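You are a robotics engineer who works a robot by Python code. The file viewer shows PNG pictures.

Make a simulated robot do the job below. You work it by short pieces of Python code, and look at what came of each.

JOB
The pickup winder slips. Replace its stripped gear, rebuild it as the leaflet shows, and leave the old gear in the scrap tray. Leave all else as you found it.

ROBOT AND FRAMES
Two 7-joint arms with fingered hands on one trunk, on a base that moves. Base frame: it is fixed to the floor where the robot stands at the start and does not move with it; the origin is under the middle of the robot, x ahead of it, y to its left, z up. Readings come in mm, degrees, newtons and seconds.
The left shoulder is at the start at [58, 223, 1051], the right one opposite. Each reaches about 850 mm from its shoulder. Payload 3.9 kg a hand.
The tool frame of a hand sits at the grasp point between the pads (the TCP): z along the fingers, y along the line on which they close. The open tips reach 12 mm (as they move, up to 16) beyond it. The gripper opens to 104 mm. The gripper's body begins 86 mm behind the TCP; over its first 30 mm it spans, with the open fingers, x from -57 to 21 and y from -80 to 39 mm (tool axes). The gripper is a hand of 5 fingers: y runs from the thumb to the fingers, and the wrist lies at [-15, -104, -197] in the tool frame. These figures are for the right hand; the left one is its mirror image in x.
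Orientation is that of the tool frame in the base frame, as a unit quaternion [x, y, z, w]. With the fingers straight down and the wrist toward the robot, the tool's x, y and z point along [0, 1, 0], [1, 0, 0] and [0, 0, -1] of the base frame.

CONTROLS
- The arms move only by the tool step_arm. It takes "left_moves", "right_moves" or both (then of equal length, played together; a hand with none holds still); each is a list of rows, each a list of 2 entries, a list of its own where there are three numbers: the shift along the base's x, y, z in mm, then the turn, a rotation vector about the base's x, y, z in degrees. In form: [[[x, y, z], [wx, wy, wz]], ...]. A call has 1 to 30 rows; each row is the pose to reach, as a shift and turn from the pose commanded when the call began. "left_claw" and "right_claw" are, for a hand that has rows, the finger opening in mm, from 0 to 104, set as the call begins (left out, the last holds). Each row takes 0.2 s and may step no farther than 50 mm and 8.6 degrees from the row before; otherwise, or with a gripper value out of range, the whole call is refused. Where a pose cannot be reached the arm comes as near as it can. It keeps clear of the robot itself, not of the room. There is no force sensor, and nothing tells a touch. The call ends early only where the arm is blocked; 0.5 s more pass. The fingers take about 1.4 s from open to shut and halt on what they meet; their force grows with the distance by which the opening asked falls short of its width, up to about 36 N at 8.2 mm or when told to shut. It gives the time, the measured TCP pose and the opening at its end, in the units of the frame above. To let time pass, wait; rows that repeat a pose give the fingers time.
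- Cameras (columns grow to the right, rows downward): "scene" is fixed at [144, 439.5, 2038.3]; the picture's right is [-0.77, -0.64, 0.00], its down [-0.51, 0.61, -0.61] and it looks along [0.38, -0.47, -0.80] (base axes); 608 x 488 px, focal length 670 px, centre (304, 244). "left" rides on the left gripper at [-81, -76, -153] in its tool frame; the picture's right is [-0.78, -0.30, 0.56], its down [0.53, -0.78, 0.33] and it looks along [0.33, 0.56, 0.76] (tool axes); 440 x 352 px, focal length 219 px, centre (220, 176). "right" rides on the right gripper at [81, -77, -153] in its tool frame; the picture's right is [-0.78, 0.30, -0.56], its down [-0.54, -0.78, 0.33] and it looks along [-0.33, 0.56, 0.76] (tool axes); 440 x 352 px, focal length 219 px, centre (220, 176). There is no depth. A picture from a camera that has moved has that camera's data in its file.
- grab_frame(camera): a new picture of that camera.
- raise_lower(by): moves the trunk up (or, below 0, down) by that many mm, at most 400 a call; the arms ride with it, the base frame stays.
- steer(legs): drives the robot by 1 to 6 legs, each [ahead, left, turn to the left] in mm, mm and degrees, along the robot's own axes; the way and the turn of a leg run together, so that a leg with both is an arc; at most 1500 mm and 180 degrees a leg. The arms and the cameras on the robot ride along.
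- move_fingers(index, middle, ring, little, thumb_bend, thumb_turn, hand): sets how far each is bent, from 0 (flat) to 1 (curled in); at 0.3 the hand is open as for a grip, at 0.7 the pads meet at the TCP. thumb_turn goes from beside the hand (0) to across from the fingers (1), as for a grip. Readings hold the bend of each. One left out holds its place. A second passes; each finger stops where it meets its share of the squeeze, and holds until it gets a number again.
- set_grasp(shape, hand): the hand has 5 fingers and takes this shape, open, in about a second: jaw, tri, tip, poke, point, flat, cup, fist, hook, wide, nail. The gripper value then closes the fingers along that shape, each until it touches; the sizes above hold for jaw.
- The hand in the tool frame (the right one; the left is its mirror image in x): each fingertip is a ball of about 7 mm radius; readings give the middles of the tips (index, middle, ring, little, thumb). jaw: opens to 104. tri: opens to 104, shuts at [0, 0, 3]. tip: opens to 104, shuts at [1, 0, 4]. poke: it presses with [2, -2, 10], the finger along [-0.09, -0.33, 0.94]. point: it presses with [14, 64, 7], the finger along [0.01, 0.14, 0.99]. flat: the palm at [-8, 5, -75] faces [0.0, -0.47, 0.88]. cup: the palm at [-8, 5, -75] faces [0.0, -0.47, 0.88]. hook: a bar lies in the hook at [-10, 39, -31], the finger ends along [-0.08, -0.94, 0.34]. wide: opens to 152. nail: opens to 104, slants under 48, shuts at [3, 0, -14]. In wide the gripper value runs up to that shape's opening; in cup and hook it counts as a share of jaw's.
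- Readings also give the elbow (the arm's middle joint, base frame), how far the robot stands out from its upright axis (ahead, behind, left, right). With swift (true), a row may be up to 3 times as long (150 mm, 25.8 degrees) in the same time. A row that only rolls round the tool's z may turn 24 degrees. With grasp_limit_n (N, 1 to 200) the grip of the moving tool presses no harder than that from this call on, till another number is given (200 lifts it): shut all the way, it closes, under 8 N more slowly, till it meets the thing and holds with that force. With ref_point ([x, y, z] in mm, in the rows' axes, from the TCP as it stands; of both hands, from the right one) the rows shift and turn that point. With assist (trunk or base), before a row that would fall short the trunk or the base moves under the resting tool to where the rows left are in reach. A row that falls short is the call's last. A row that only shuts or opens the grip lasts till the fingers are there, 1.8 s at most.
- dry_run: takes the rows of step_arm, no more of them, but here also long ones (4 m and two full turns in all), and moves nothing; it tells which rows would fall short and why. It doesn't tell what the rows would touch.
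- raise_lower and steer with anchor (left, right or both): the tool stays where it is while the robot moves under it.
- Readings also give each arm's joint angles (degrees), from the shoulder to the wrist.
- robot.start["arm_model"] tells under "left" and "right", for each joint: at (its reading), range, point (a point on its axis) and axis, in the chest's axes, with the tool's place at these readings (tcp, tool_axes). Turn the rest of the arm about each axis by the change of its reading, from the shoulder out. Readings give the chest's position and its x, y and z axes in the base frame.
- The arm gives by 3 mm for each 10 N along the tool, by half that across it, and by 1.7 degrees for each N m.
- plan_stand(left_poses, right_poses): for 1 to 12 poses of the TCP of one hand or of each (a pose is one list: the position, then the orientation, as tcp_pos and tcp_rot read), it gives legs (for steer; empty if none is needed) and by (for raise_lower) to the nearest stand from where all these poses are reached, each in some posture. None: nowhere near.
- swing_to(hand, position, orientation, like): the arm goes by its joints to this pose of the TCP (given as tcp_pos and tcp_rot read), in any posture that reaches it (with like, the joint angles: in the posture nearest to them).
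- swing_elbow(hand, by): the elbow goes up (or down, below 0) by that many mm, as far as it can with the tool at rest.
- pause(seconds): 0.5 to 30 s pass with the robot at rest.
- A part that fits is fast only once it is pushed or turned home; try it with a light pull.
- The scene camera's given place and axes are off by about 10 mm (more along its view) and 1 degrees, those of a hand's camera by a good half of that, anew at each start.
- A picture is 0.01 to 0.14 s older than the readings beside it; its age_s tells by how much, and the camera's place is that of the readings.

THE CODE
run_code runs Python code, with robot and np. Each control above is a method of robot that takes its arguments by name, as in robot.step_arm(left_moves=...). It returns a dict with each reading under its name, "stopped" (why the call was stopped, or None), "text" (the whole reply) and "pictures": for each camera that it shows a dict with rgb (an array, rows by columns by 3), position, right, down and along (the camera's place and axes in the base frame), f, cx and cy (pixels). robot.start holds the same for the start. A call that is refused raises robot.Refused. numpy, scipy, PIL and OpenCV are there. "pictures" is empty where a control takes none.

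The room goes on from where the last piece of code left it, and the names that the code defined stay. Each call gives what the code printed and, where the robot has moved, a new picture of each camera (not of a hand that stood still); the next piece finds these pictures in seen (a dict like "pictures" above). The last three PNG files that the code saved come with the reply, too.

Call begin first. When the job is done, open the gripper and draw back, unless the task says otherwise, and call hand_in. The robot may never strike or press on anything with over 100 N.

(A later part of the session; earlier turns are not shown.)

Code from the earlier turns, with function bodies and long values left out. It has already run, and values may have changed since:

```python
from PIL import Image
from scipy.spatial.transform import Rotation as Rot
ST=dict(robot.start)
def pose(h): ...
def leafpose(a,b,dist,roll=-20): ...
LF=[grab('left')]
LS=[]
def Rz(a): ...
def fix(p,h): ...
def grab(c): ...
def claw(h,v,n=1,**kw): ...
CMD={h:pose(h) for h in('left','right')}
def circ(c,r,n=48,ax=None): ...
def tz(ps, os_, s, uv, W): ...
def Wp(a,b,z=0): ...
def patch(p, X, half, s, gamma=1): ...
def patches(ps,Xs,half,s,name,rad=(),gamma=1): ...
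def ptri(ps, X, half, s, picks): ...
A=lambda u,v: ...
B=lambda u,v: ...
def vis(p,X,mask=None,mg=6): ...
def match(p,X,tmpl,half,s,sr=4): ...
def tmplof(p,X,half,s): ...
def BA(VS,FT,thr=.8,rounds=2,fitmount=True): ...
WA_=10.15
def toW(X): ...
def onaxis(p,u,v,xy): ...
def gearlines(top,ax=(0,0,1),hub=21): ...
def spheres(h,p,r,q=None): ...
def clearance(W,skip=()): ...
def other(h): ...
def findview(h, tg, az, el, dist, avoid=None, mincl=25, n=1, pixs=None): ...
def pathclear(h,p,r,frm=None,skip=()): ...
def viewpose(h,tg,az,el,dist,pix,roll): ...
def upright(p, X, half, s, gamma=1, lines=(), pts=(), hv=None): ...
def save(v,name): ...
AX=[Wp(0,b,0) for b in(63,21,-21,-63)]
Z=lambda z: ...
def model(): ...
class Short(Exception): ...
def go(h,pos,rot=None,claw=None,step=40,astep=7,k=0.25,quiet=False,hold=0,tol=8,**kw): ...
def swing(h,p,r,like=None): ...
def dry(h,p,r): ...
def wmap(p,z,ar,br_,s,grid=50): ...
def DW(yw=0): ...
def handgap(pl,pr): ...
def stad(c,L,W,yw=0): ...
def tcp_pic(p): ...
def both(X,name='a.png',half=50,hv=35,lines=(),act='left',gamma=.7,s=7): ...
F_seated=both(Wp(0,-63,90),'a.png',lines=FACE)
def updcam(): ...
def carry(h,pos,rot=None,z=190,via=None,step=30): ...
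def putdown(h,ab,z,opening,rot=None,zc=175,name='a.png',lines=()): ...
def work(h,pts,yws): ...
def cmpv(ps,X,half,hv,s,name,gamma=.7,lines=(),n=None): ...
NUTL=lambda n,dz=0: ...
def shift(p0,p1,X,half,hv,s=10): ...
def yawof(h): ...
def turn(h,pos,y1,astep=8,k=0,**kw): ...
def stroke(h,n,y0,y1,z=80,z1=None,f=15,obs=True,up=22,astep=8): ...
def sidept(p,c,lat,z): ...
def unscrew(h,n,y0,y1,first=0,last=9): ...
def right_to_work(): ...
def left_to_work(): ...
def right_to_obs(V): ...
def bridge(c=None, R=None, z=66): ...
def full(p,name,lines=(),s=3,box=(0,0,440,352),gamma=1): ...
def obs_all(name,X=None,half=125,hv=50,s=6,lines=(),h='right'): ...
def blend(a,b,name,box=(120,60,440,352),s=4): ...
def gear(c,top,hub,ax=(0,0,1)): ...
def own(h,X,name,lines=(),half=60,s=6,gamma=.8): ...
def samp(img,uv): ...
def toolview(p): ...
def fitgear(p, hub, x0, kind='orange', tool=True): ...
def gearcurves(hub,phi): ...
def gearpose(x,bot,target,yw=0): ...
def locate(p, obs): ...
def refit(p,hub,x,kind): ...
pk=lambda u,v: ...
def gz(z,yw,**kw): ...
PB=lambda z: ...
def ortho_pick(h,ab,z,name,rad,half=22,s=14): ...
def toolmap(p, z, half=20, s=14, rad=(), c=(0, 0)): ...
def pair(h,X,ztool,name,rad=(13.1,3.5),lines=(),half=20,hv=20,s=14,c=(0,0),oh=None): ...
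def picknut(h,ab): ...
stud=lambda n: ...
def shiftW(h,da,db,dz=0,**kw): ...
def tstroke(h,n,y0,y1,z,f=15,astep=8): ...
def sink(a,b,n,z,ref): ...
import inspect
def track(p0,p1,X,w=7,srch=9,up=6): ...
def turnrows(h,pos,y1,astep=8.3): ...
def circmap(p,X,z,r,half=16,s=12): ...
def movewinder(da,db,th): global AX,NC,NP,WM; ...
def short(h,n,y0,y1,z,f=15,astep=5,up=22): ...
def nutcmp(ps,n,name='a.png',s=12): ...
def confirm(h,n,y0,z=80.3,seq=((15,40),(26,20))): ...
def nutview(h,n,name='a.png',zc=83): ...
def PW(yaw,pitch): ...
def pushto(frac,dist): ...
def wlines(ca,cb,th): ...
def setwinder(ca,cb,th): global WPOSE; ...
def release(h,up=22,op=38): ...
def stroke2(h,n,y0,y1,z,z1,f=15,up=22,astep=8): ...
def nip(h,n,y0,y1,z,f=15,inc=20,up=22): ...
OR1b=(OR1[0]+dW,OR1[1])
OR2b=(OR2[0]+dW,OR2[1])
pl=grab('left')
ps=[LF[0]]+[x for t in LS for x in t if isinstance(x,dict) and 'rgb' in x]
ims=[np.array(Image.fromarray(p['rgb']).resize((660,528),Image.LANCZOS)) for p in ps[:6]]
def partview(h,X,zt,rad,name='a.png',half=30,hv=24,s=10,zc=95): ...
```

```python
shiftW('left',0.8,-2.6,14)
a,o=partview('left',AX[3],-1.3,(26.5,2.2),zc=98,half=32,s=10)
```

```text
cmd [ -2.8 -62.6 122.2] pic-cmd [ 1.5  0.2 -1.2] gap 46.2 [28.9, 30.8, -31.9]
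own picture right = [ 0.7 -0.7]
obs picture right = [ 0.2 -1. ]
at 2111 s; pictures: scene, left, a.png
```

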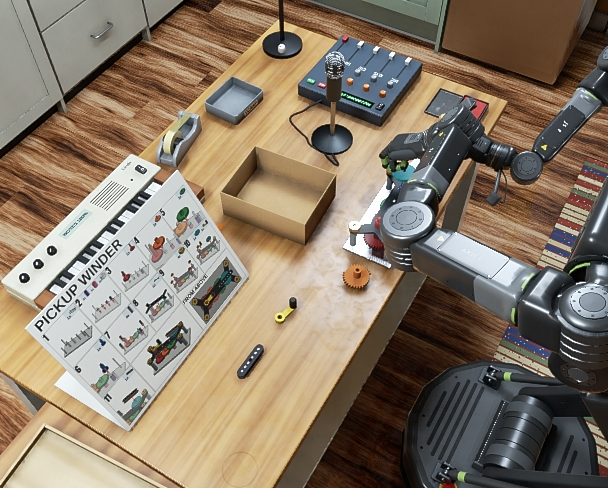

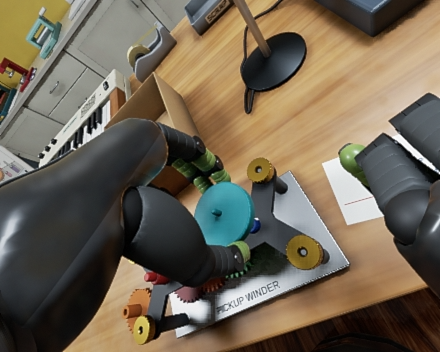

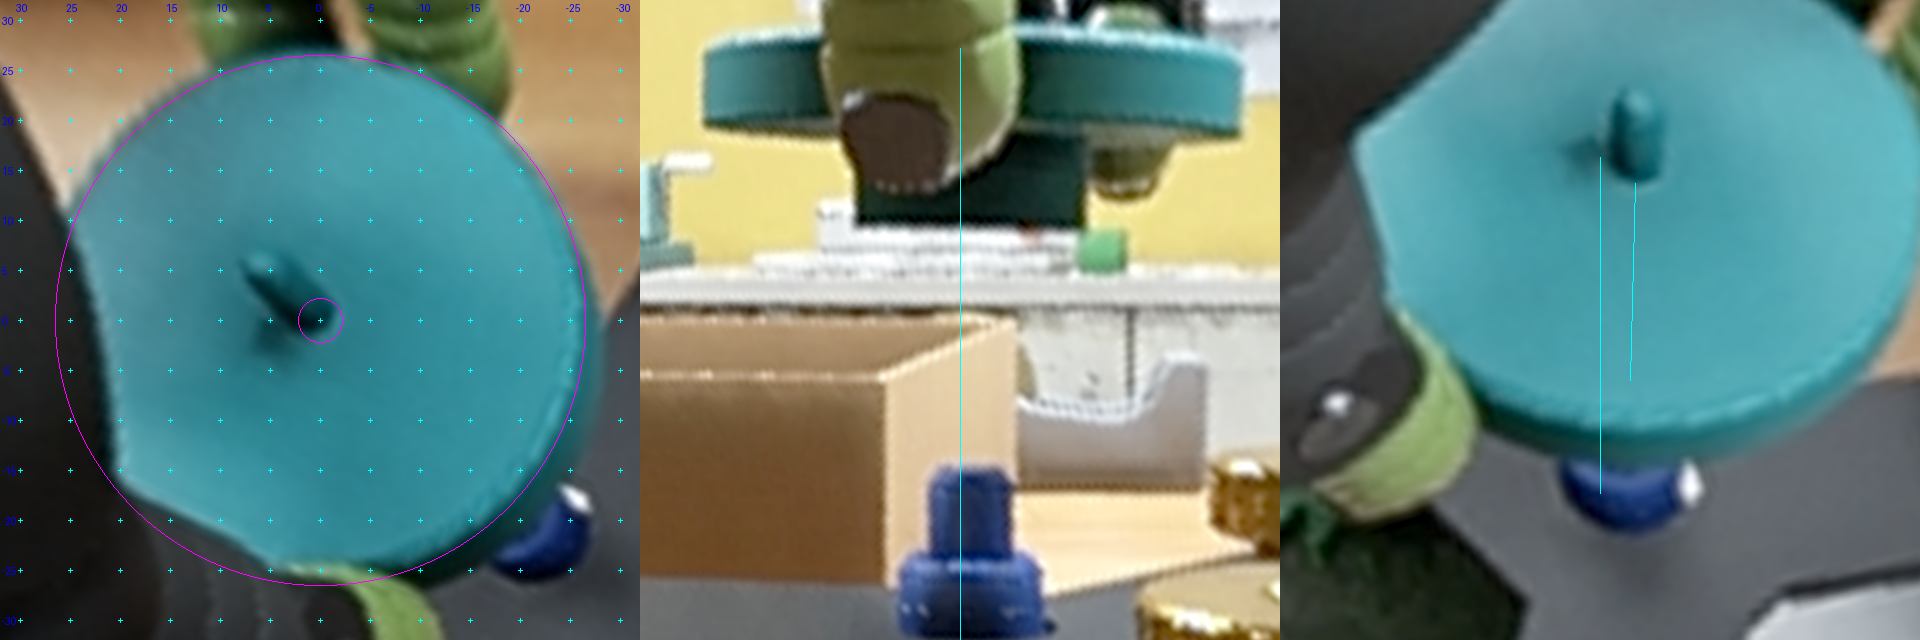

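```python
w=toW(CMD['left'][0])
go('left',Wp(w[0],w[1],101),step=5,k=0,quiet=True)
a,o=partview('left',AX[3],-1.3,(26.5,2.2),zc=88,name='b.png')
go('left',Wp(w[0],w[1],95),step=0.7,k=0,quiet=True)
a,o=partview('left',AX[3],-1.3,(26.5,2.2),zc=88)
```

```text
cmd [ -2.8 -62.6 101. ] pic-cmd [-0.1 -0.2 -1.1] gap 46.2 [28.9, 30.8, -31.9]
own picture right = [ 0.7 -0.7]
obs picture right = [ 0.2 -1. ]
cmd [ -2.8 -62.6  95. ] pic-cmd [-1.9  0.  -0.2] gap 46.2 [28.9, 30.8, -31.9]
own picture right = [ 0.7 -0.7]
obs picture right = [ 0.2 -1. ]
at 2114 s; pictures: scene, left, b.png, a.png
```

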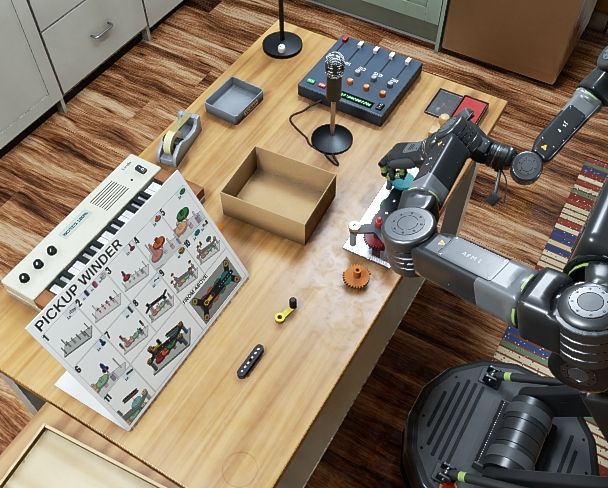

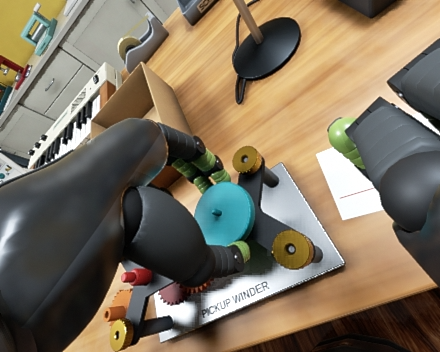

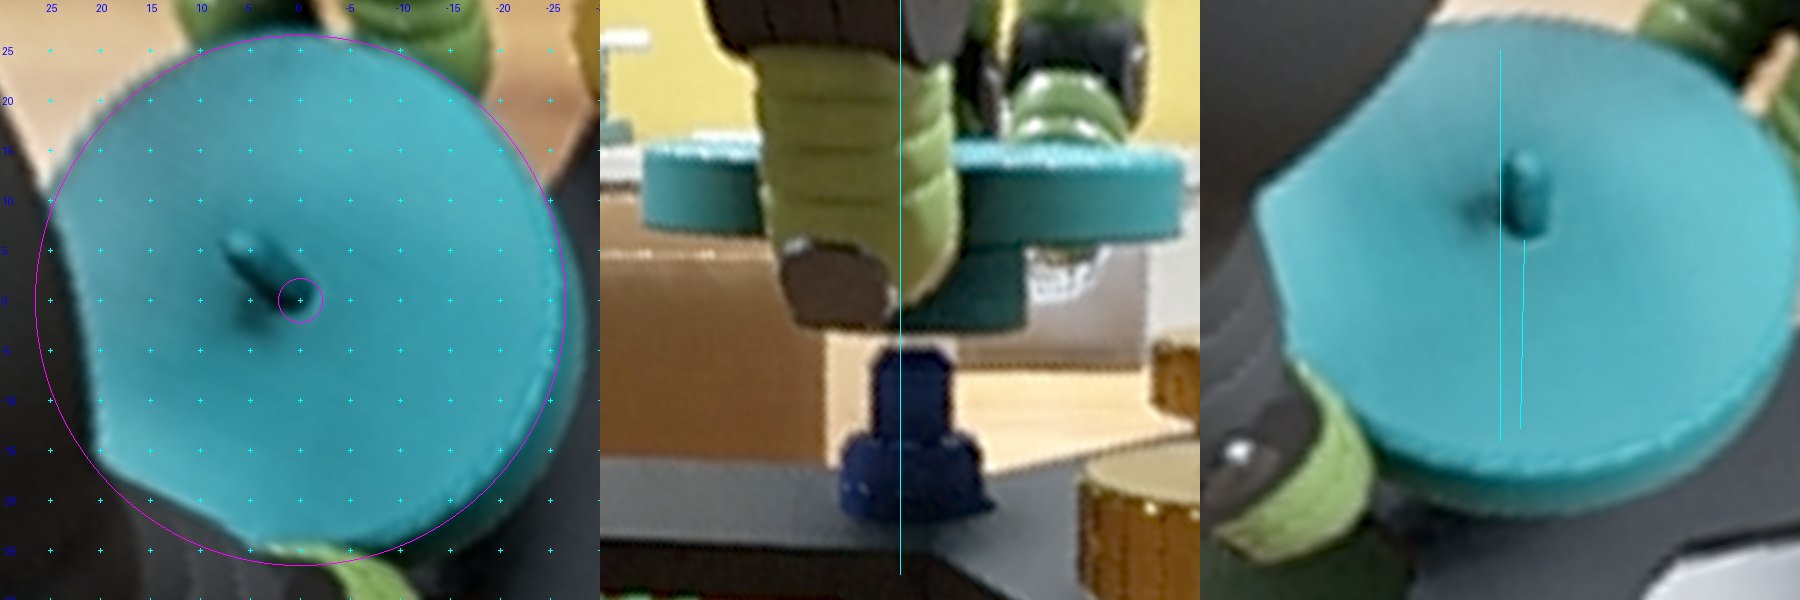

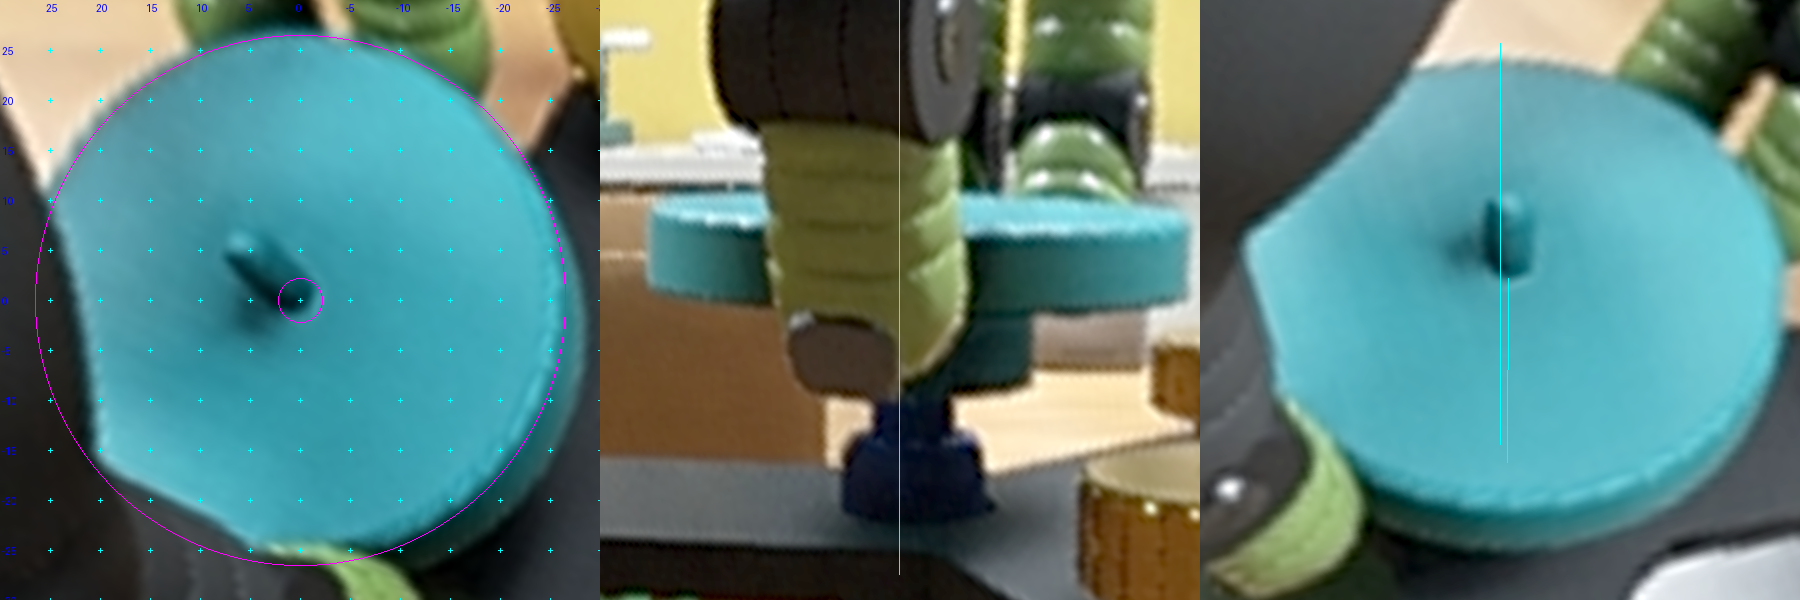

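```python
go('left',Wp(w[0],w[1],91),step=0.7,k=0,quiet=True);f1=grab('right');print(pose('left')[0]-CMD['left'][0])
go('left',Wp(w[0],w[1],87.5),step=0.7,k=0,quiet=True);f2=grab('right');print(pose('left')[0]-CMD['left'][0],ST['left_finger_gap'])
print(toW(F_seated['position']),toW(f2['position']))
def sidecmp(ps,Xs,name='a.png',half=30,hv=20,s=10,gamma=.6):
    Image.fromarray(np.hstack([upright(p,X,half,s,gamma=gamma,hv=hv)['rgb'] for p,X in zip(ps,Xs)])).save(name)
sidecmp([F_seated,f1,f2],[Wp(0,-63,83),AX[3]+Z(83),AX[3]+Z(83)])
```

```text
[ 0.9 -0.6  0.8]
[-1.  -1.3  0.1] 46.9
Traceback (most recent call last):
  File "code182", line 3, in <module>
    print(toW(F_seated['position']),toW(f2['position']))
              ~~~~~~~~^^^^^^^^^^^^
TypeError: tuple indices must be integers or slices, not str
at 2117 s; pictures: scene, left
```

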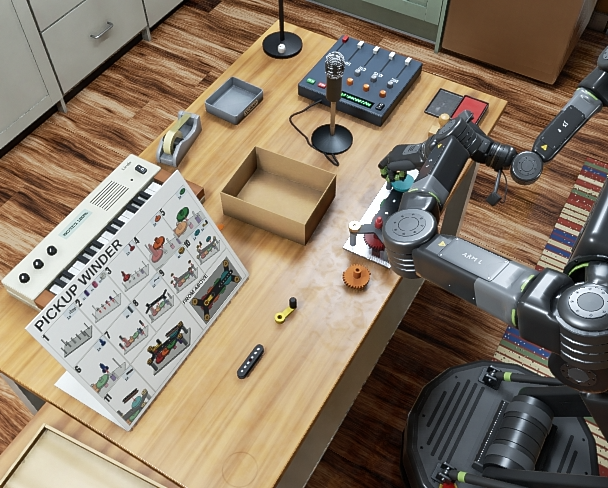

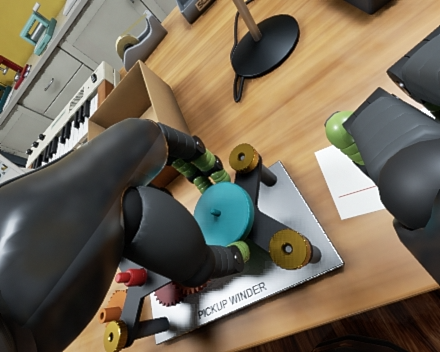

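```python
for nm in ('F_seated','C_seated','B1','s2'):
    v=globals()[nm];print(nm,[np.round(toW(x['position'])) for x in (v if isinstance(v,tuple) else (v,))])
def sidecmp(ps,Xs,name='a.png',half=30,hv=20,s=10,gamma=.6):
    Image.fromarray(np.hstack([upright(p,X,half,s,gamma=gamma,hv=hv)['rgb'] for p,X in zip(ps,Xs)])).save(name)
Fs=min(F_seated,key=lambda p:p['position'][2]);print(toW(f2['position']))
sidecmp([Fs,f1,f2],[Wp(0,-63,83),AX[3]+Z(83),AX[3]+Z(83)])
```

```text
F_seated [array([ -70., -137.,  266.]), array([-179., -100.,  108.])]
C_seated [array([-70., -11., 271.]), array([-229.,   13.,  119.])]
B1 [array([-71., -76., 240.]), array([-277.,   -9.,  107.])]
s2 [array([-181., -100.,  106.])]
[-185.6  -99.6  107.1]
at 2117 s; pictures: a.png
```

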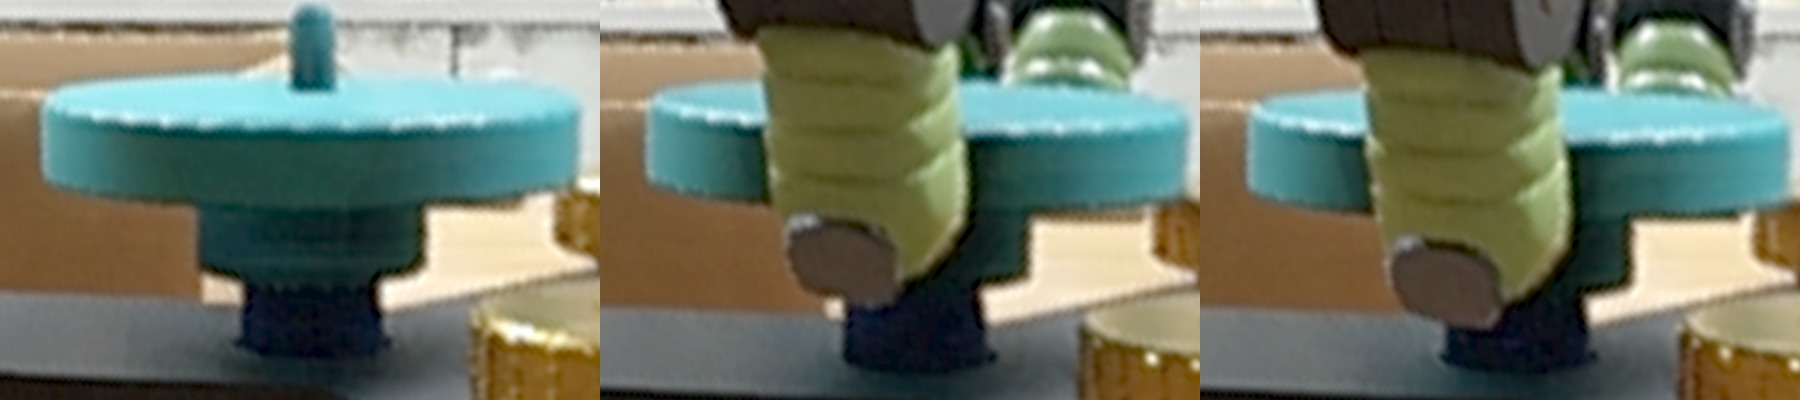

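```python
go('left',Wp(w[0],w[1],84),step=0.7,k=0,quiet=True,tol=12);f3=grab('right');print(pose('left')[0]-CMD['left'][0],ST['left_finger_gap'])
go('left',Wp(w[0],w[1],95),step=1,k=0,quiet=True);f4=grab('right');print(pose('left')[0]-CMD['left'][0],ST['left_finger_gap'])
sidecmp([f2,f3,f4],[AX[3]+Z(70)]*3,hv=36)
```

```text
[ 0.6 -0.2  4.2] 46.5
[0.2 0.5 0.5] 46.5
at 2121 s; pictures: scene, left, a.png
```

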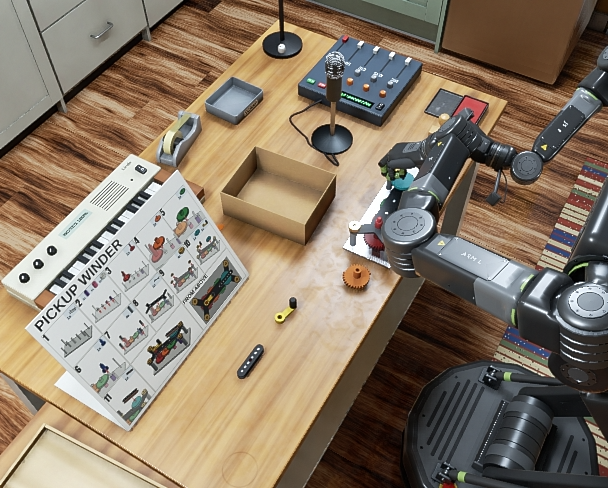

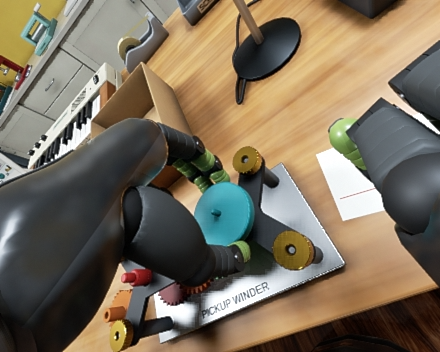

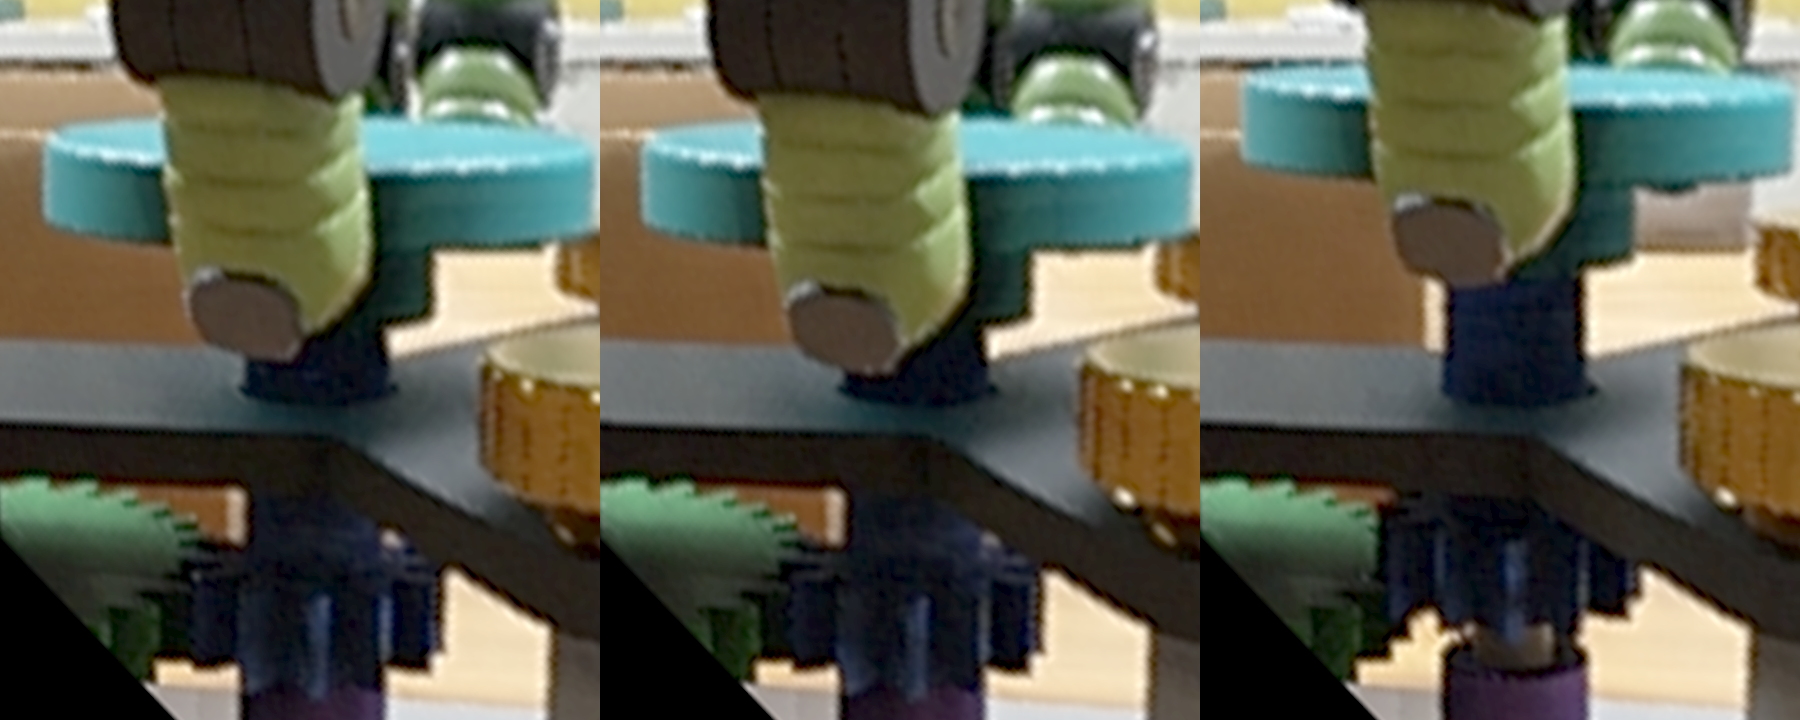

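```python
go('left',Wp(w[0],w[1],86),step=1,k=0,quiet=True);print(pose('left')[0]-CMD['left'][0])
go('left',Wp(w[0],w[1],88.3),step=1,k=0,quiet=True)
claw('left',66,3)
go('left',Wp(w[0],w[1],145),step=10,quiet=True)
f5=grab('right');F_now=f5
sidecmp([Fs,f5],[Wp(0,-63,72),AX[3]+Z(72)],hv=38,half=36)
a=grab('left');Image.fromarray(circmap(a,AX[3],93,[26.5,2.2],half=34,s=9)).save('b.png')
```

```text
[ 0.6 -1.4  1.2]
at 2128 s; pictures: scene, left, a.png, b.png
```

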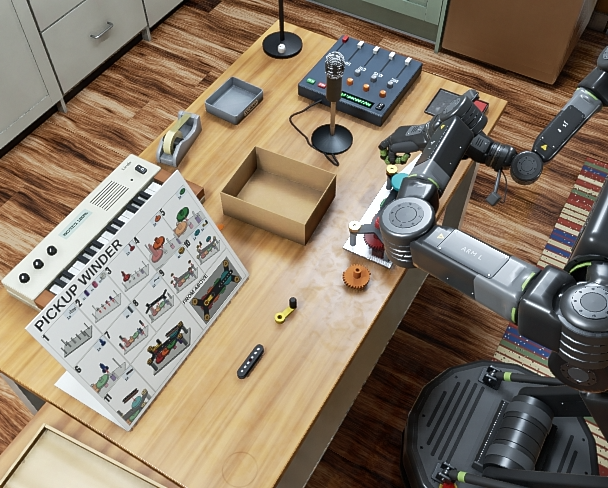

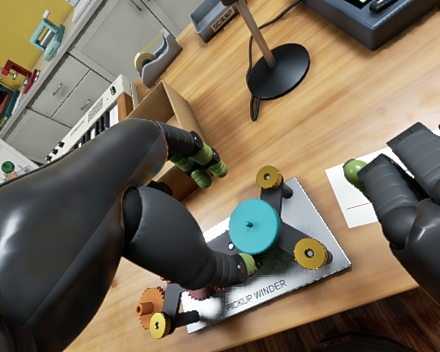

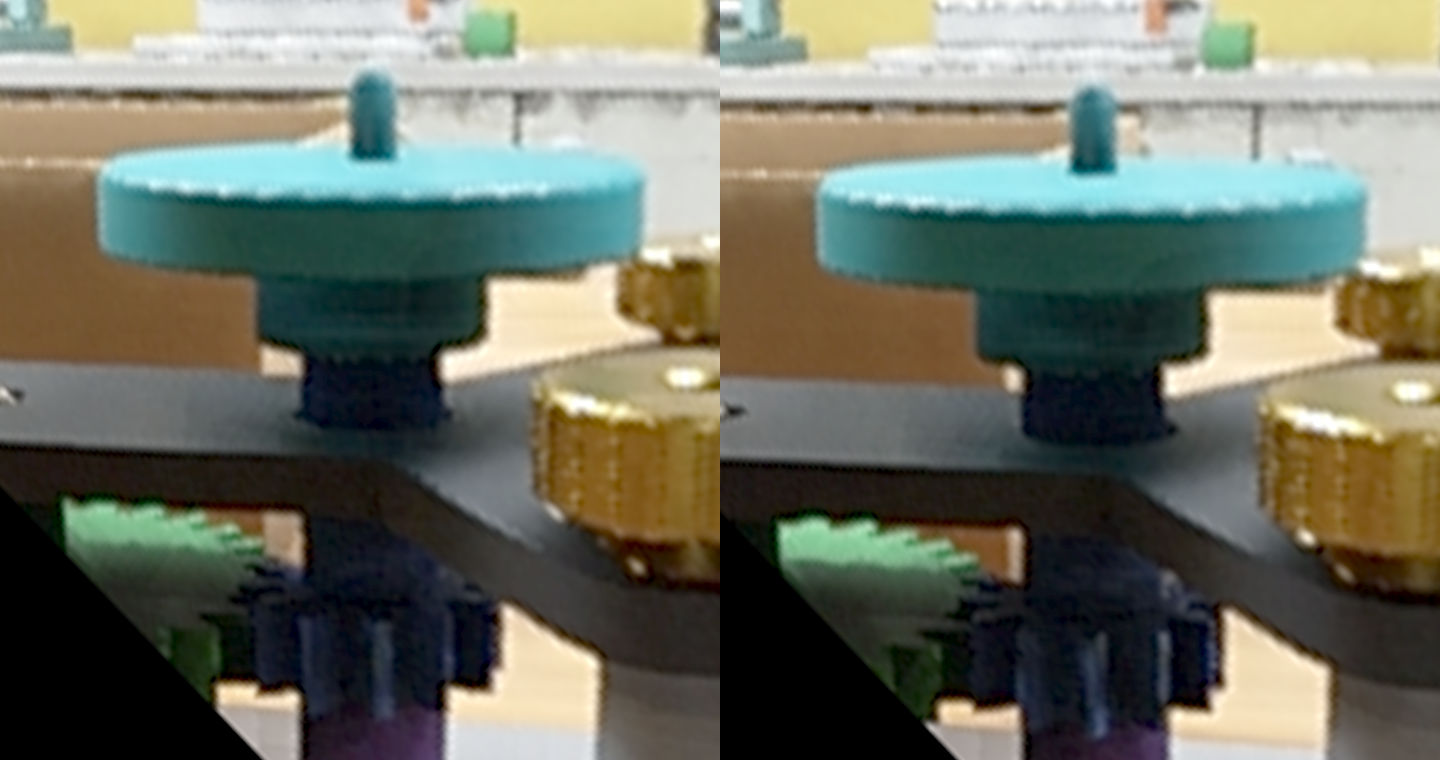

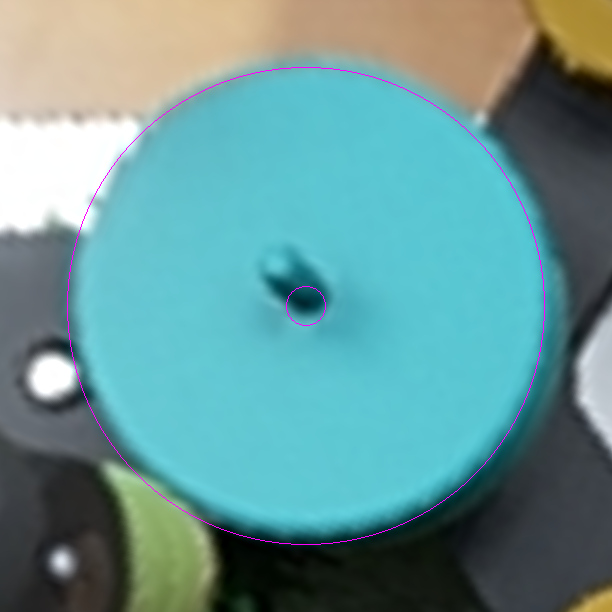

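```python
go('left',Wp(10,120,165),DW(0),step=30,quiet=True)
go('left',Wp(80,350,150),DW(0),claw=40,step=35,quiet=True)
go('right',CMD['right'][0]+Z(35),step=20,quiet=True)
assert dry('right',OR2b[0]+Z(35),OR2b[1]);print(pathclear('right',OR2b[0]+Z(35),OR2b[1]));go('right',OR2b[0]+Z(35),OR2b[1],step=25,quiet=True)
go('right',*OR2b,step=15)
print(pathclear('left',Wp(80,350,12),DW(0)))
go('left',Wp(80,350,55),DW(0),step=20)
p=grab('left');cp,cr=CMD['left'];tp,tr=tcp_pic(p);q={**p,'position':p['position']+0.5*(cp-tp)}
Image.fromarray(np.hstack([wmap(q,12.3,(50,105),(290,370),10,5),wmap(q,32.8,(50,105),(290,370),10,5)])).save('a.png')
```

```text
(np.float64(39.457457883974485), 'winder')
right W [-61.5 -57.4 122.6] err [-0.5  1.   0.6] ang [ 0.1 -0.  -0. ] gap 95.9 q [  48   51 -109  124  -67  -91  114]
(np.float64(-20.0), 'parts')
left W [ 79.1 349.5  55.9] err [-0.8 -0.6  0.9] ang [ 0.2  0.  -0.2] gap 40.3 q [ 68  50 -85  97  41 -57  61]
at 2138 s; pictures: scene, right, left, a.png
```

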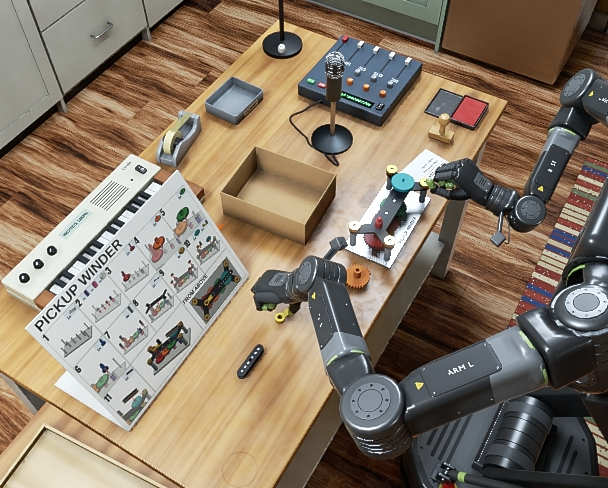

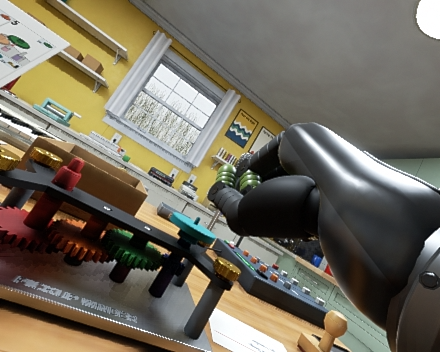

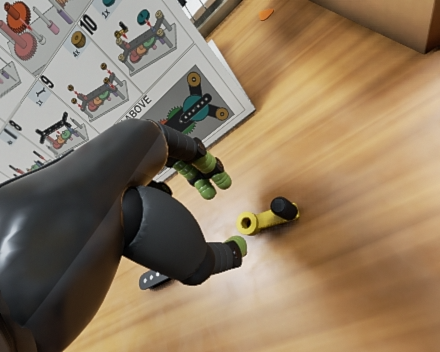

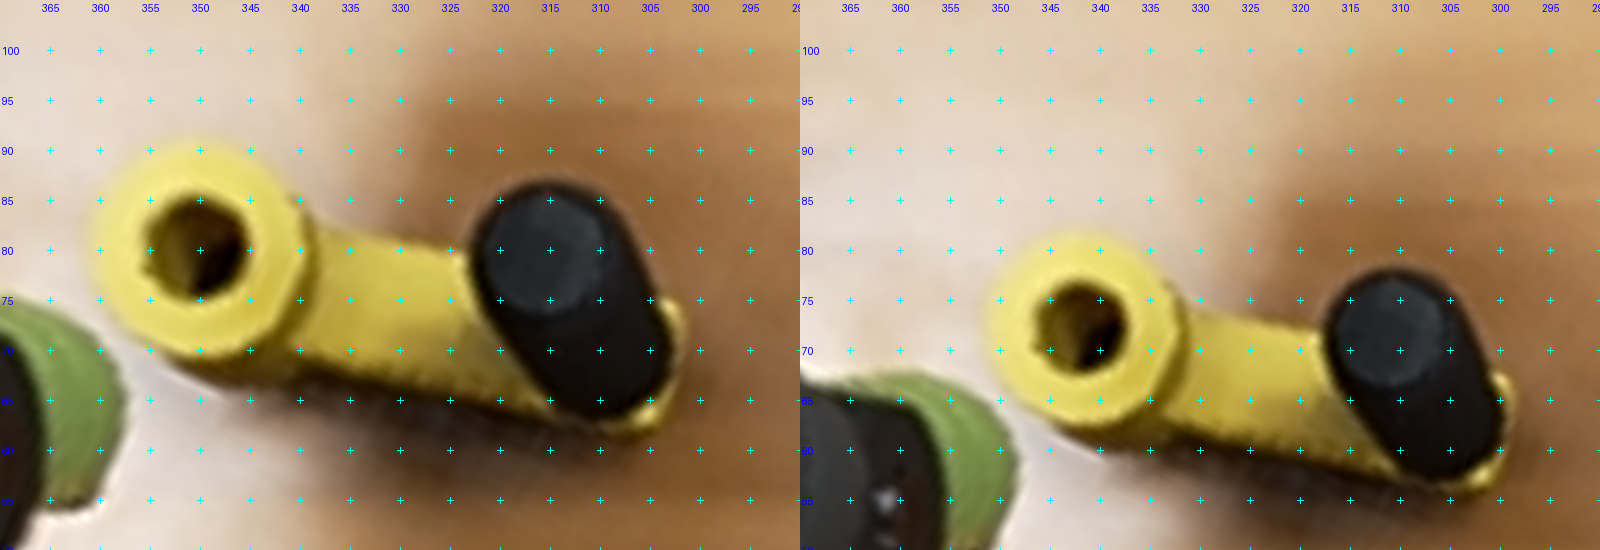

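```python
go('left',Wp(80.0,350.4,40),DW(-13),step=10,quiet=True)
go('left',Wp(80.0,350.4,12.8),step=5,quiet=True)
claw('left',23,2,grasp_limit_n=22);claw('left',14,3)
go('left',CMD['left'][0]+Z(15),step=3,k=0,quiet=True);print(ST['left_finger_gap'],ST['left_fingertips'])
assert ST['left_finger_gap']>13
go('left',Wp(80,350,140),step=15,quiet=True)
print(handgap((AX[0]+Z(92),DW(1.2)),OR2b),handgap((AX[0]+Z(140),DW(1.2)),OR2b))
go('left',AX[0]+Z(135),DW(1.2),step=22,quiet=True)
go('left',AX[0]+Z(113),step=8)
a,o=partview('left',AX[0],0.5,(11,5),zc=103,half=24,s=12)
```

```text
16.2 [[-7.8, 11.5, 3.7], [9.0, 15.7, 4.1], [25.2, -3.6, -65.3], [37.3, -6.0, -70.4], [0.2, -13.8, 1.7]]
42.28904369470199 77.83152969901535
left W [ -6.9  67.  113.3] err [-0.7  1.2  0.3] ang [ 0.1  0.  -0.1] gap 13.4 q [ 75  12 -89 101  37 -91  90]
cmd [ -6.5  66.  113.1] pic-cmd [ 0.8  0.3 -0.2] gap 13.4 [12.4, 16.1, -15.1]
own picture right = [ 0.7 -0.7]
obs picture right = [ 0.2 -1. ]
at 2152 s; pictures: scene, left, a.png
```

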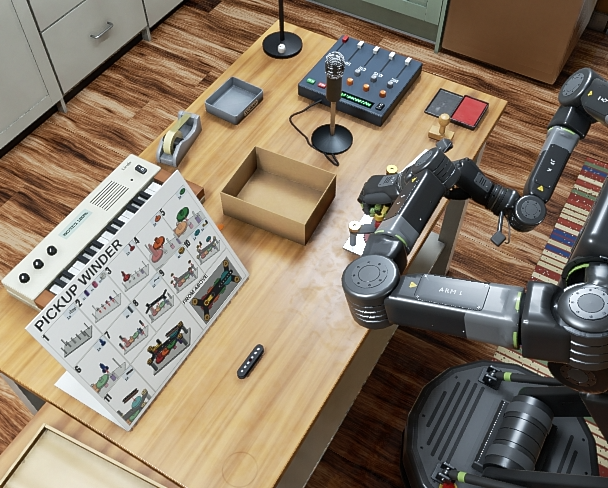

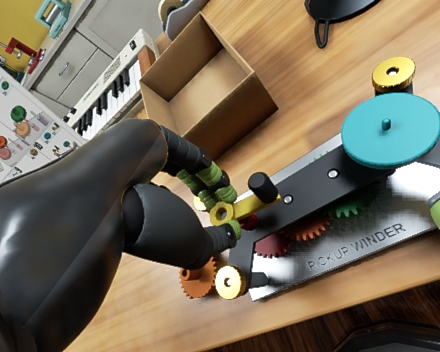

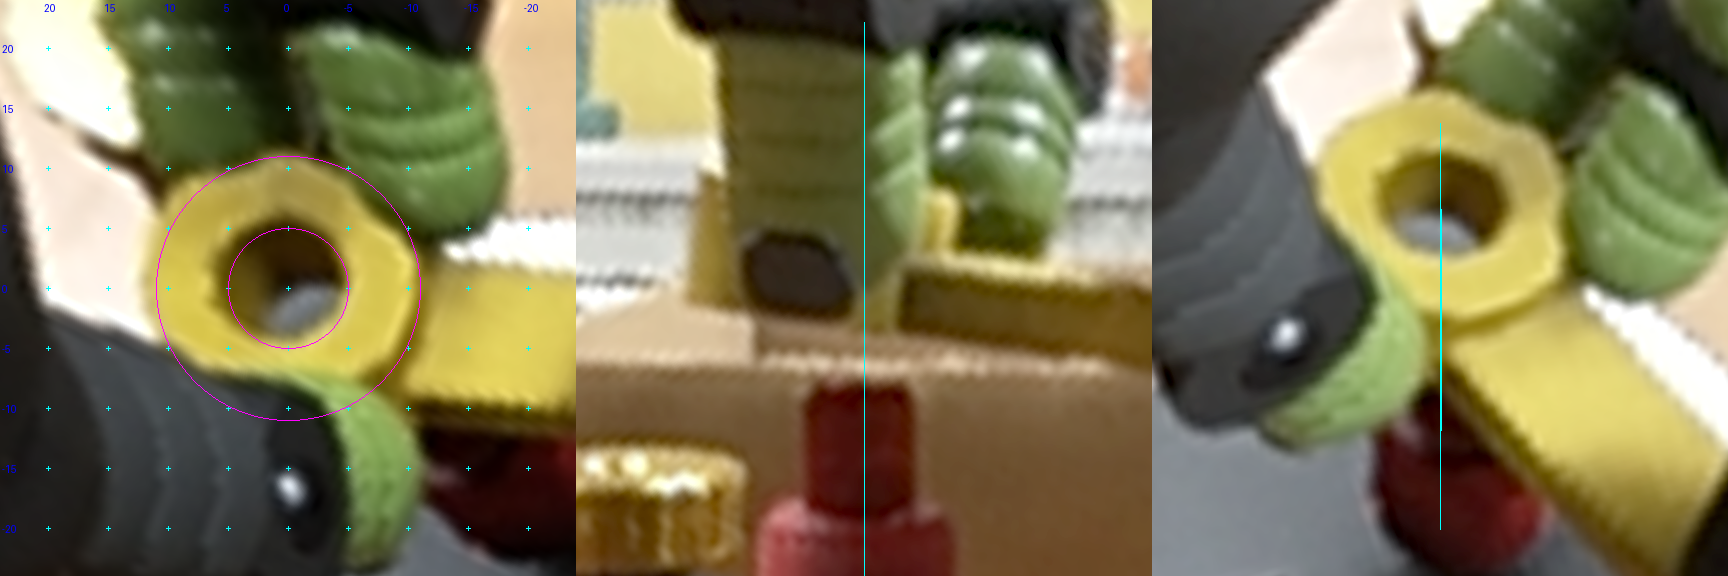

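```python
def rollW(h,ra,rb=0,d=(0,0,0),**kw):
    Rr=Rot.from_rotvec(Rz(WA_).apply([ra,rb,0]),degrees=True)
    return go(h,CMD[h][0]+Rz(WA_).apply(d),Rr*CMD[h][1],k=0,quiet=True,astep=3,step=4,**kw)
rollW('left',-7.5,0,(0.3,-1.7,-1))
a,o=partview('left',AX[0],0.5,(11,5),zc=103,half=24,s=12)
```

```text
cmd [ -6.2  64.3 112.1] pic-cmd [ 1.4  0.8 -0.4] gap 15.0 [12.4, 16.1, -16.8]
own picture right = [ 0.6 -0.8]
obs picture right = [ 0.2 -1. ]
at 2153 s; pictures: scene, left, a.png
```

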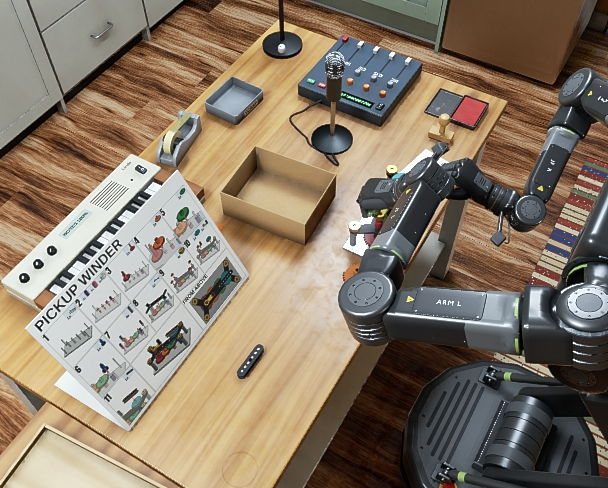

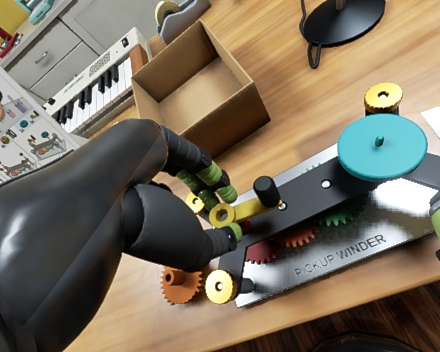

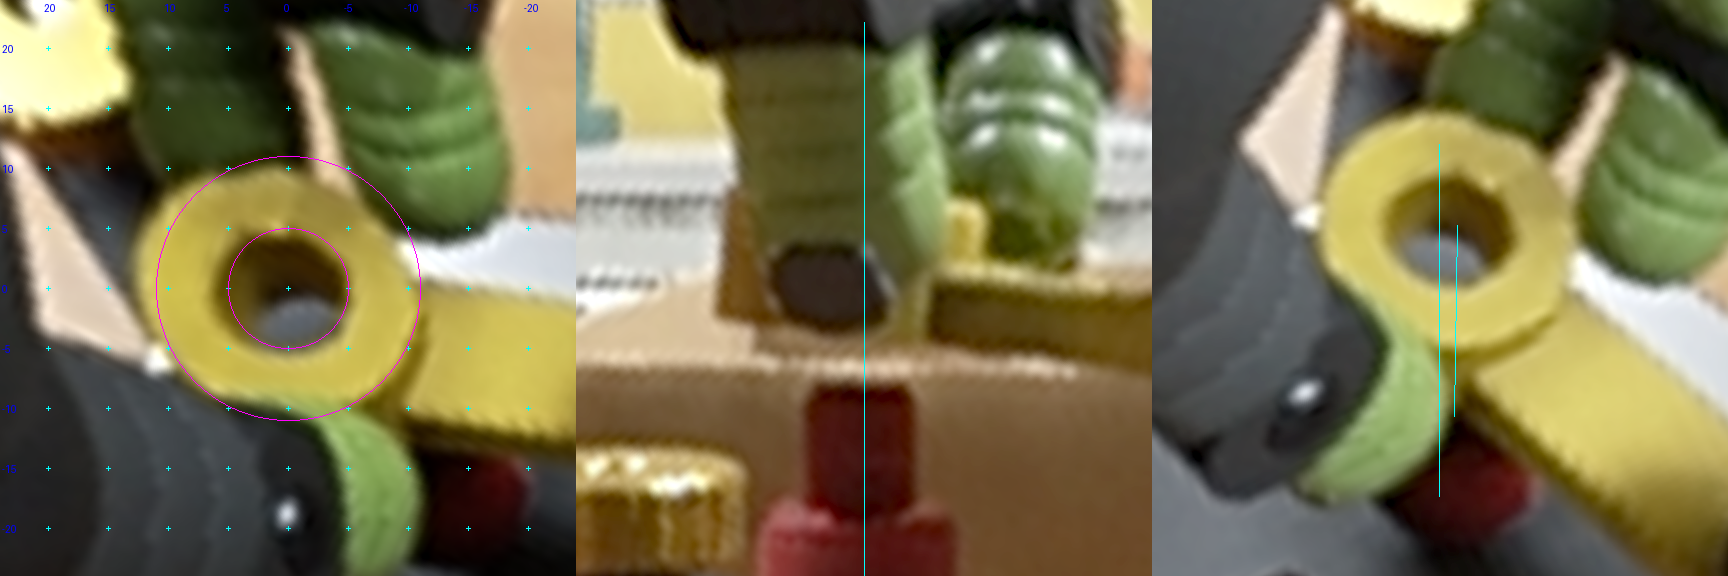

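```python
shiftW('left',0.8,-1.0,-2.5)
a,o=partview('left',AX[0],0.5,(11,5),zc=101,half=24,s=12)
```

```text
cmd [ -5.4  63.3 109.6] pic-cmd [0.2 1.2 0. ] gap 14.5 [12.4, 15.1, -16.1]
own picture right = [ 0.7 -0.8]
obs picture right = [ 0.2 -1. ]
at 2154 s; pictures: scene, a.png
```

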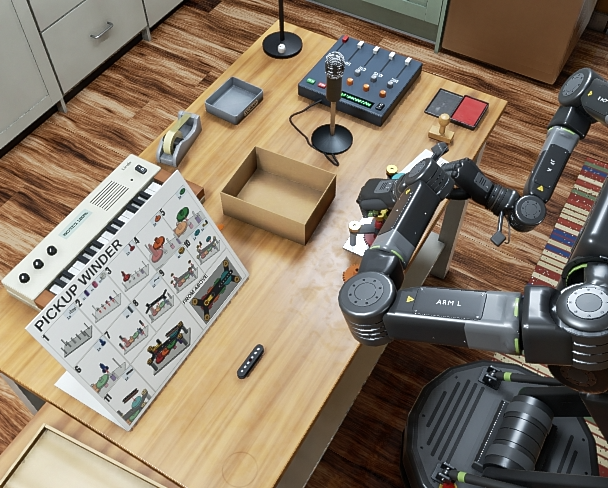

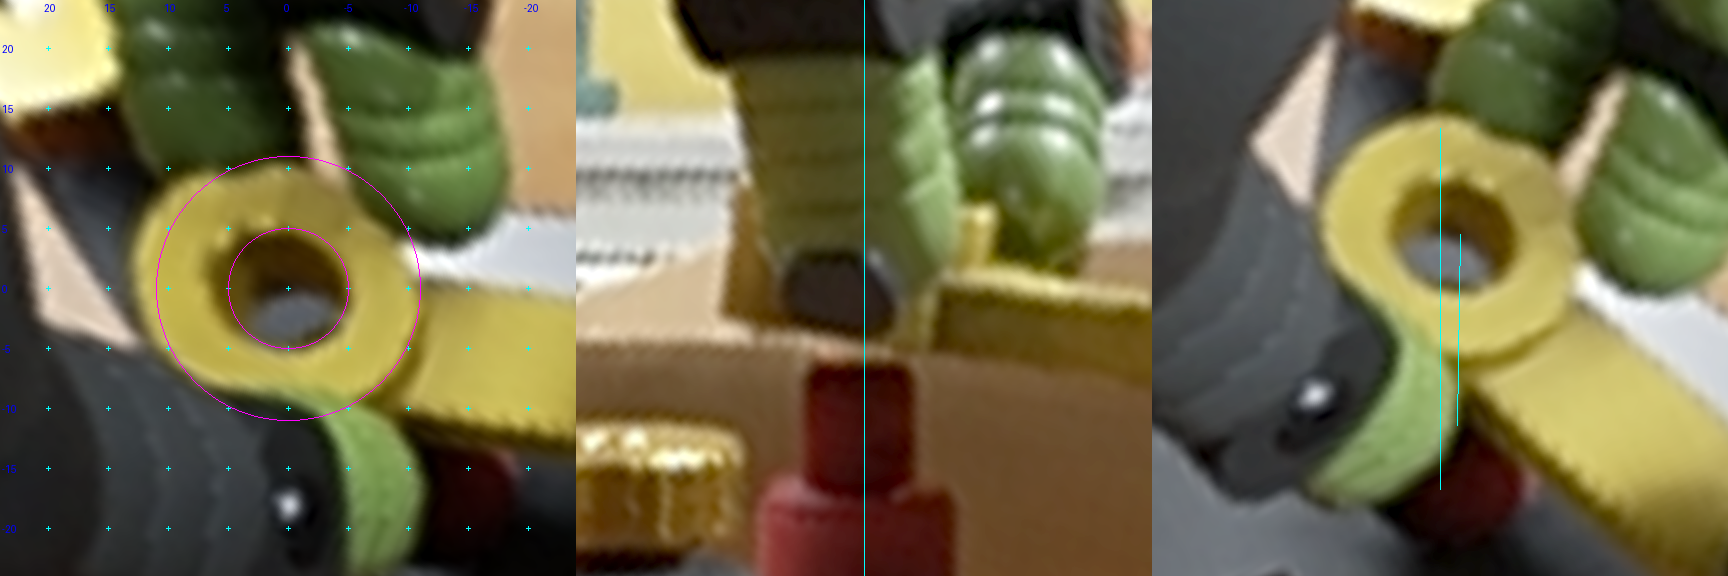

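```python
shiftW('left',0,-0.5,-1.5)
shiftW('left',0,0.5,-4.5,step=0.6)
a,o=partview('left',AX[0],0.5,(11,5),zc=97,half=24,s=12)
```

```text
cmd [ -5.4  63.3 103.6] pic-cmd [-1.6  0.1 -1. ] gap 14.0 [11.2, 16.5, -16.1]
own picture right = [ 0.6 -0.8]
obs picture right = [ 0.2 -1. ]
at 2157 s; pictures: scene, left, a.png
```

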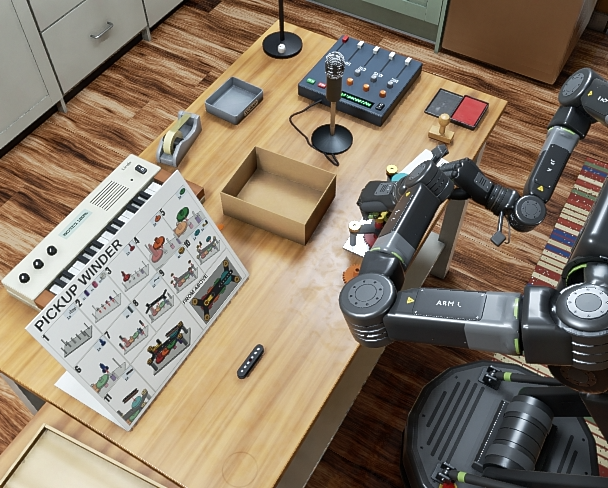

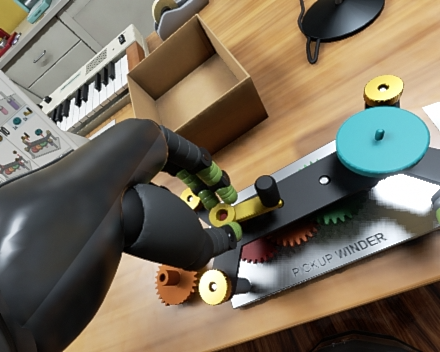

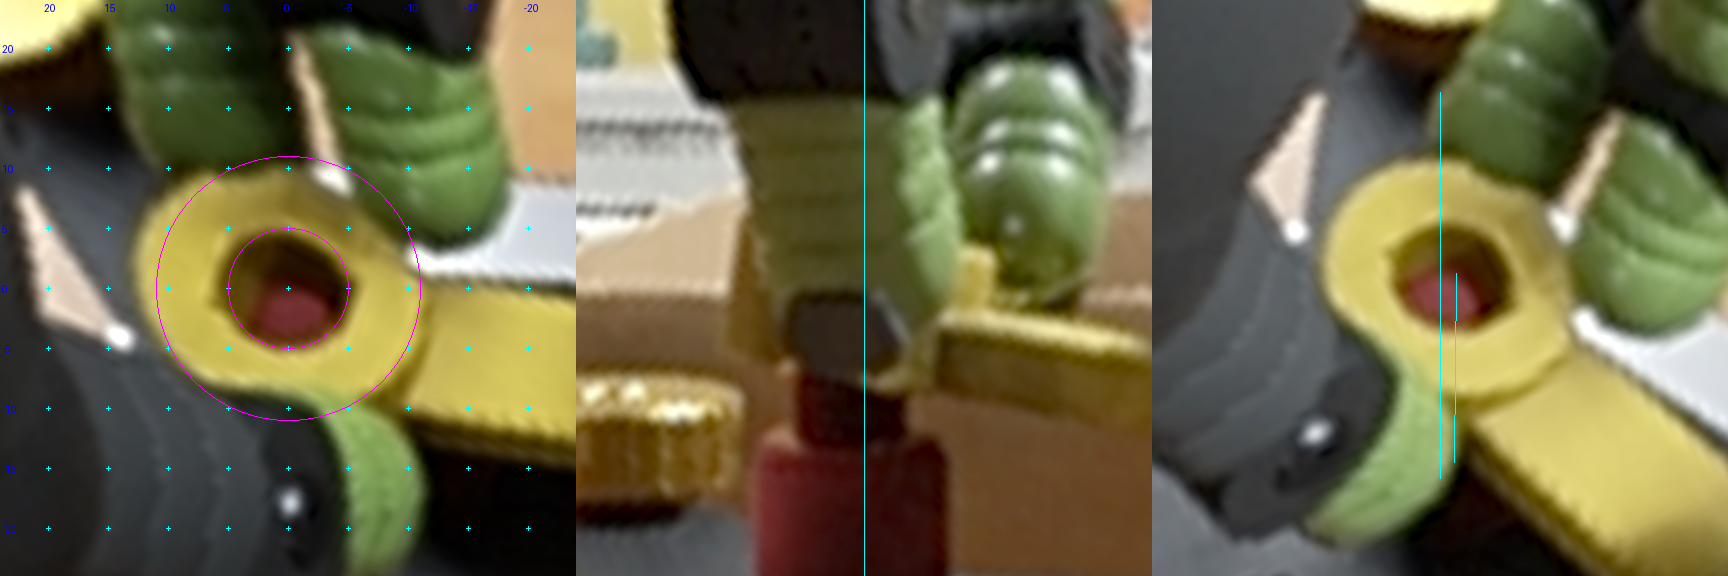

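```python
shiftW('left',0,1.2,-3,step=0.6)
a,o=partview('left',AX[0],0.5,(11,5),zc=95,half=24,s=12,name='b.png')
shiftW('left',0,0.6,-4,step=0.6)
a,o=partview('left',AX[0],0.5,(11,5),zc=93,half=24,s=12)
```

```text
cmd [ -5.4  64.5 100.6] pic-cmd [0.4 0.4 0. ] gap 14.5 [11.2, 15.9, -16.1]
own picture right = [ 0.6 -0.8]
obs picture right = [ 0.2 -1. ]
cmd [-5.4 65.1 96.6] pic-cmd [-0.  1. -0.] gap 15.5 [12.0, 14.9, -16.1]
own picture right = [ 0.6 -0.8]
obs picture right = [ 0.2 -1. ]
at 2161 s; pictures: scene, left, b.png, a.png
```

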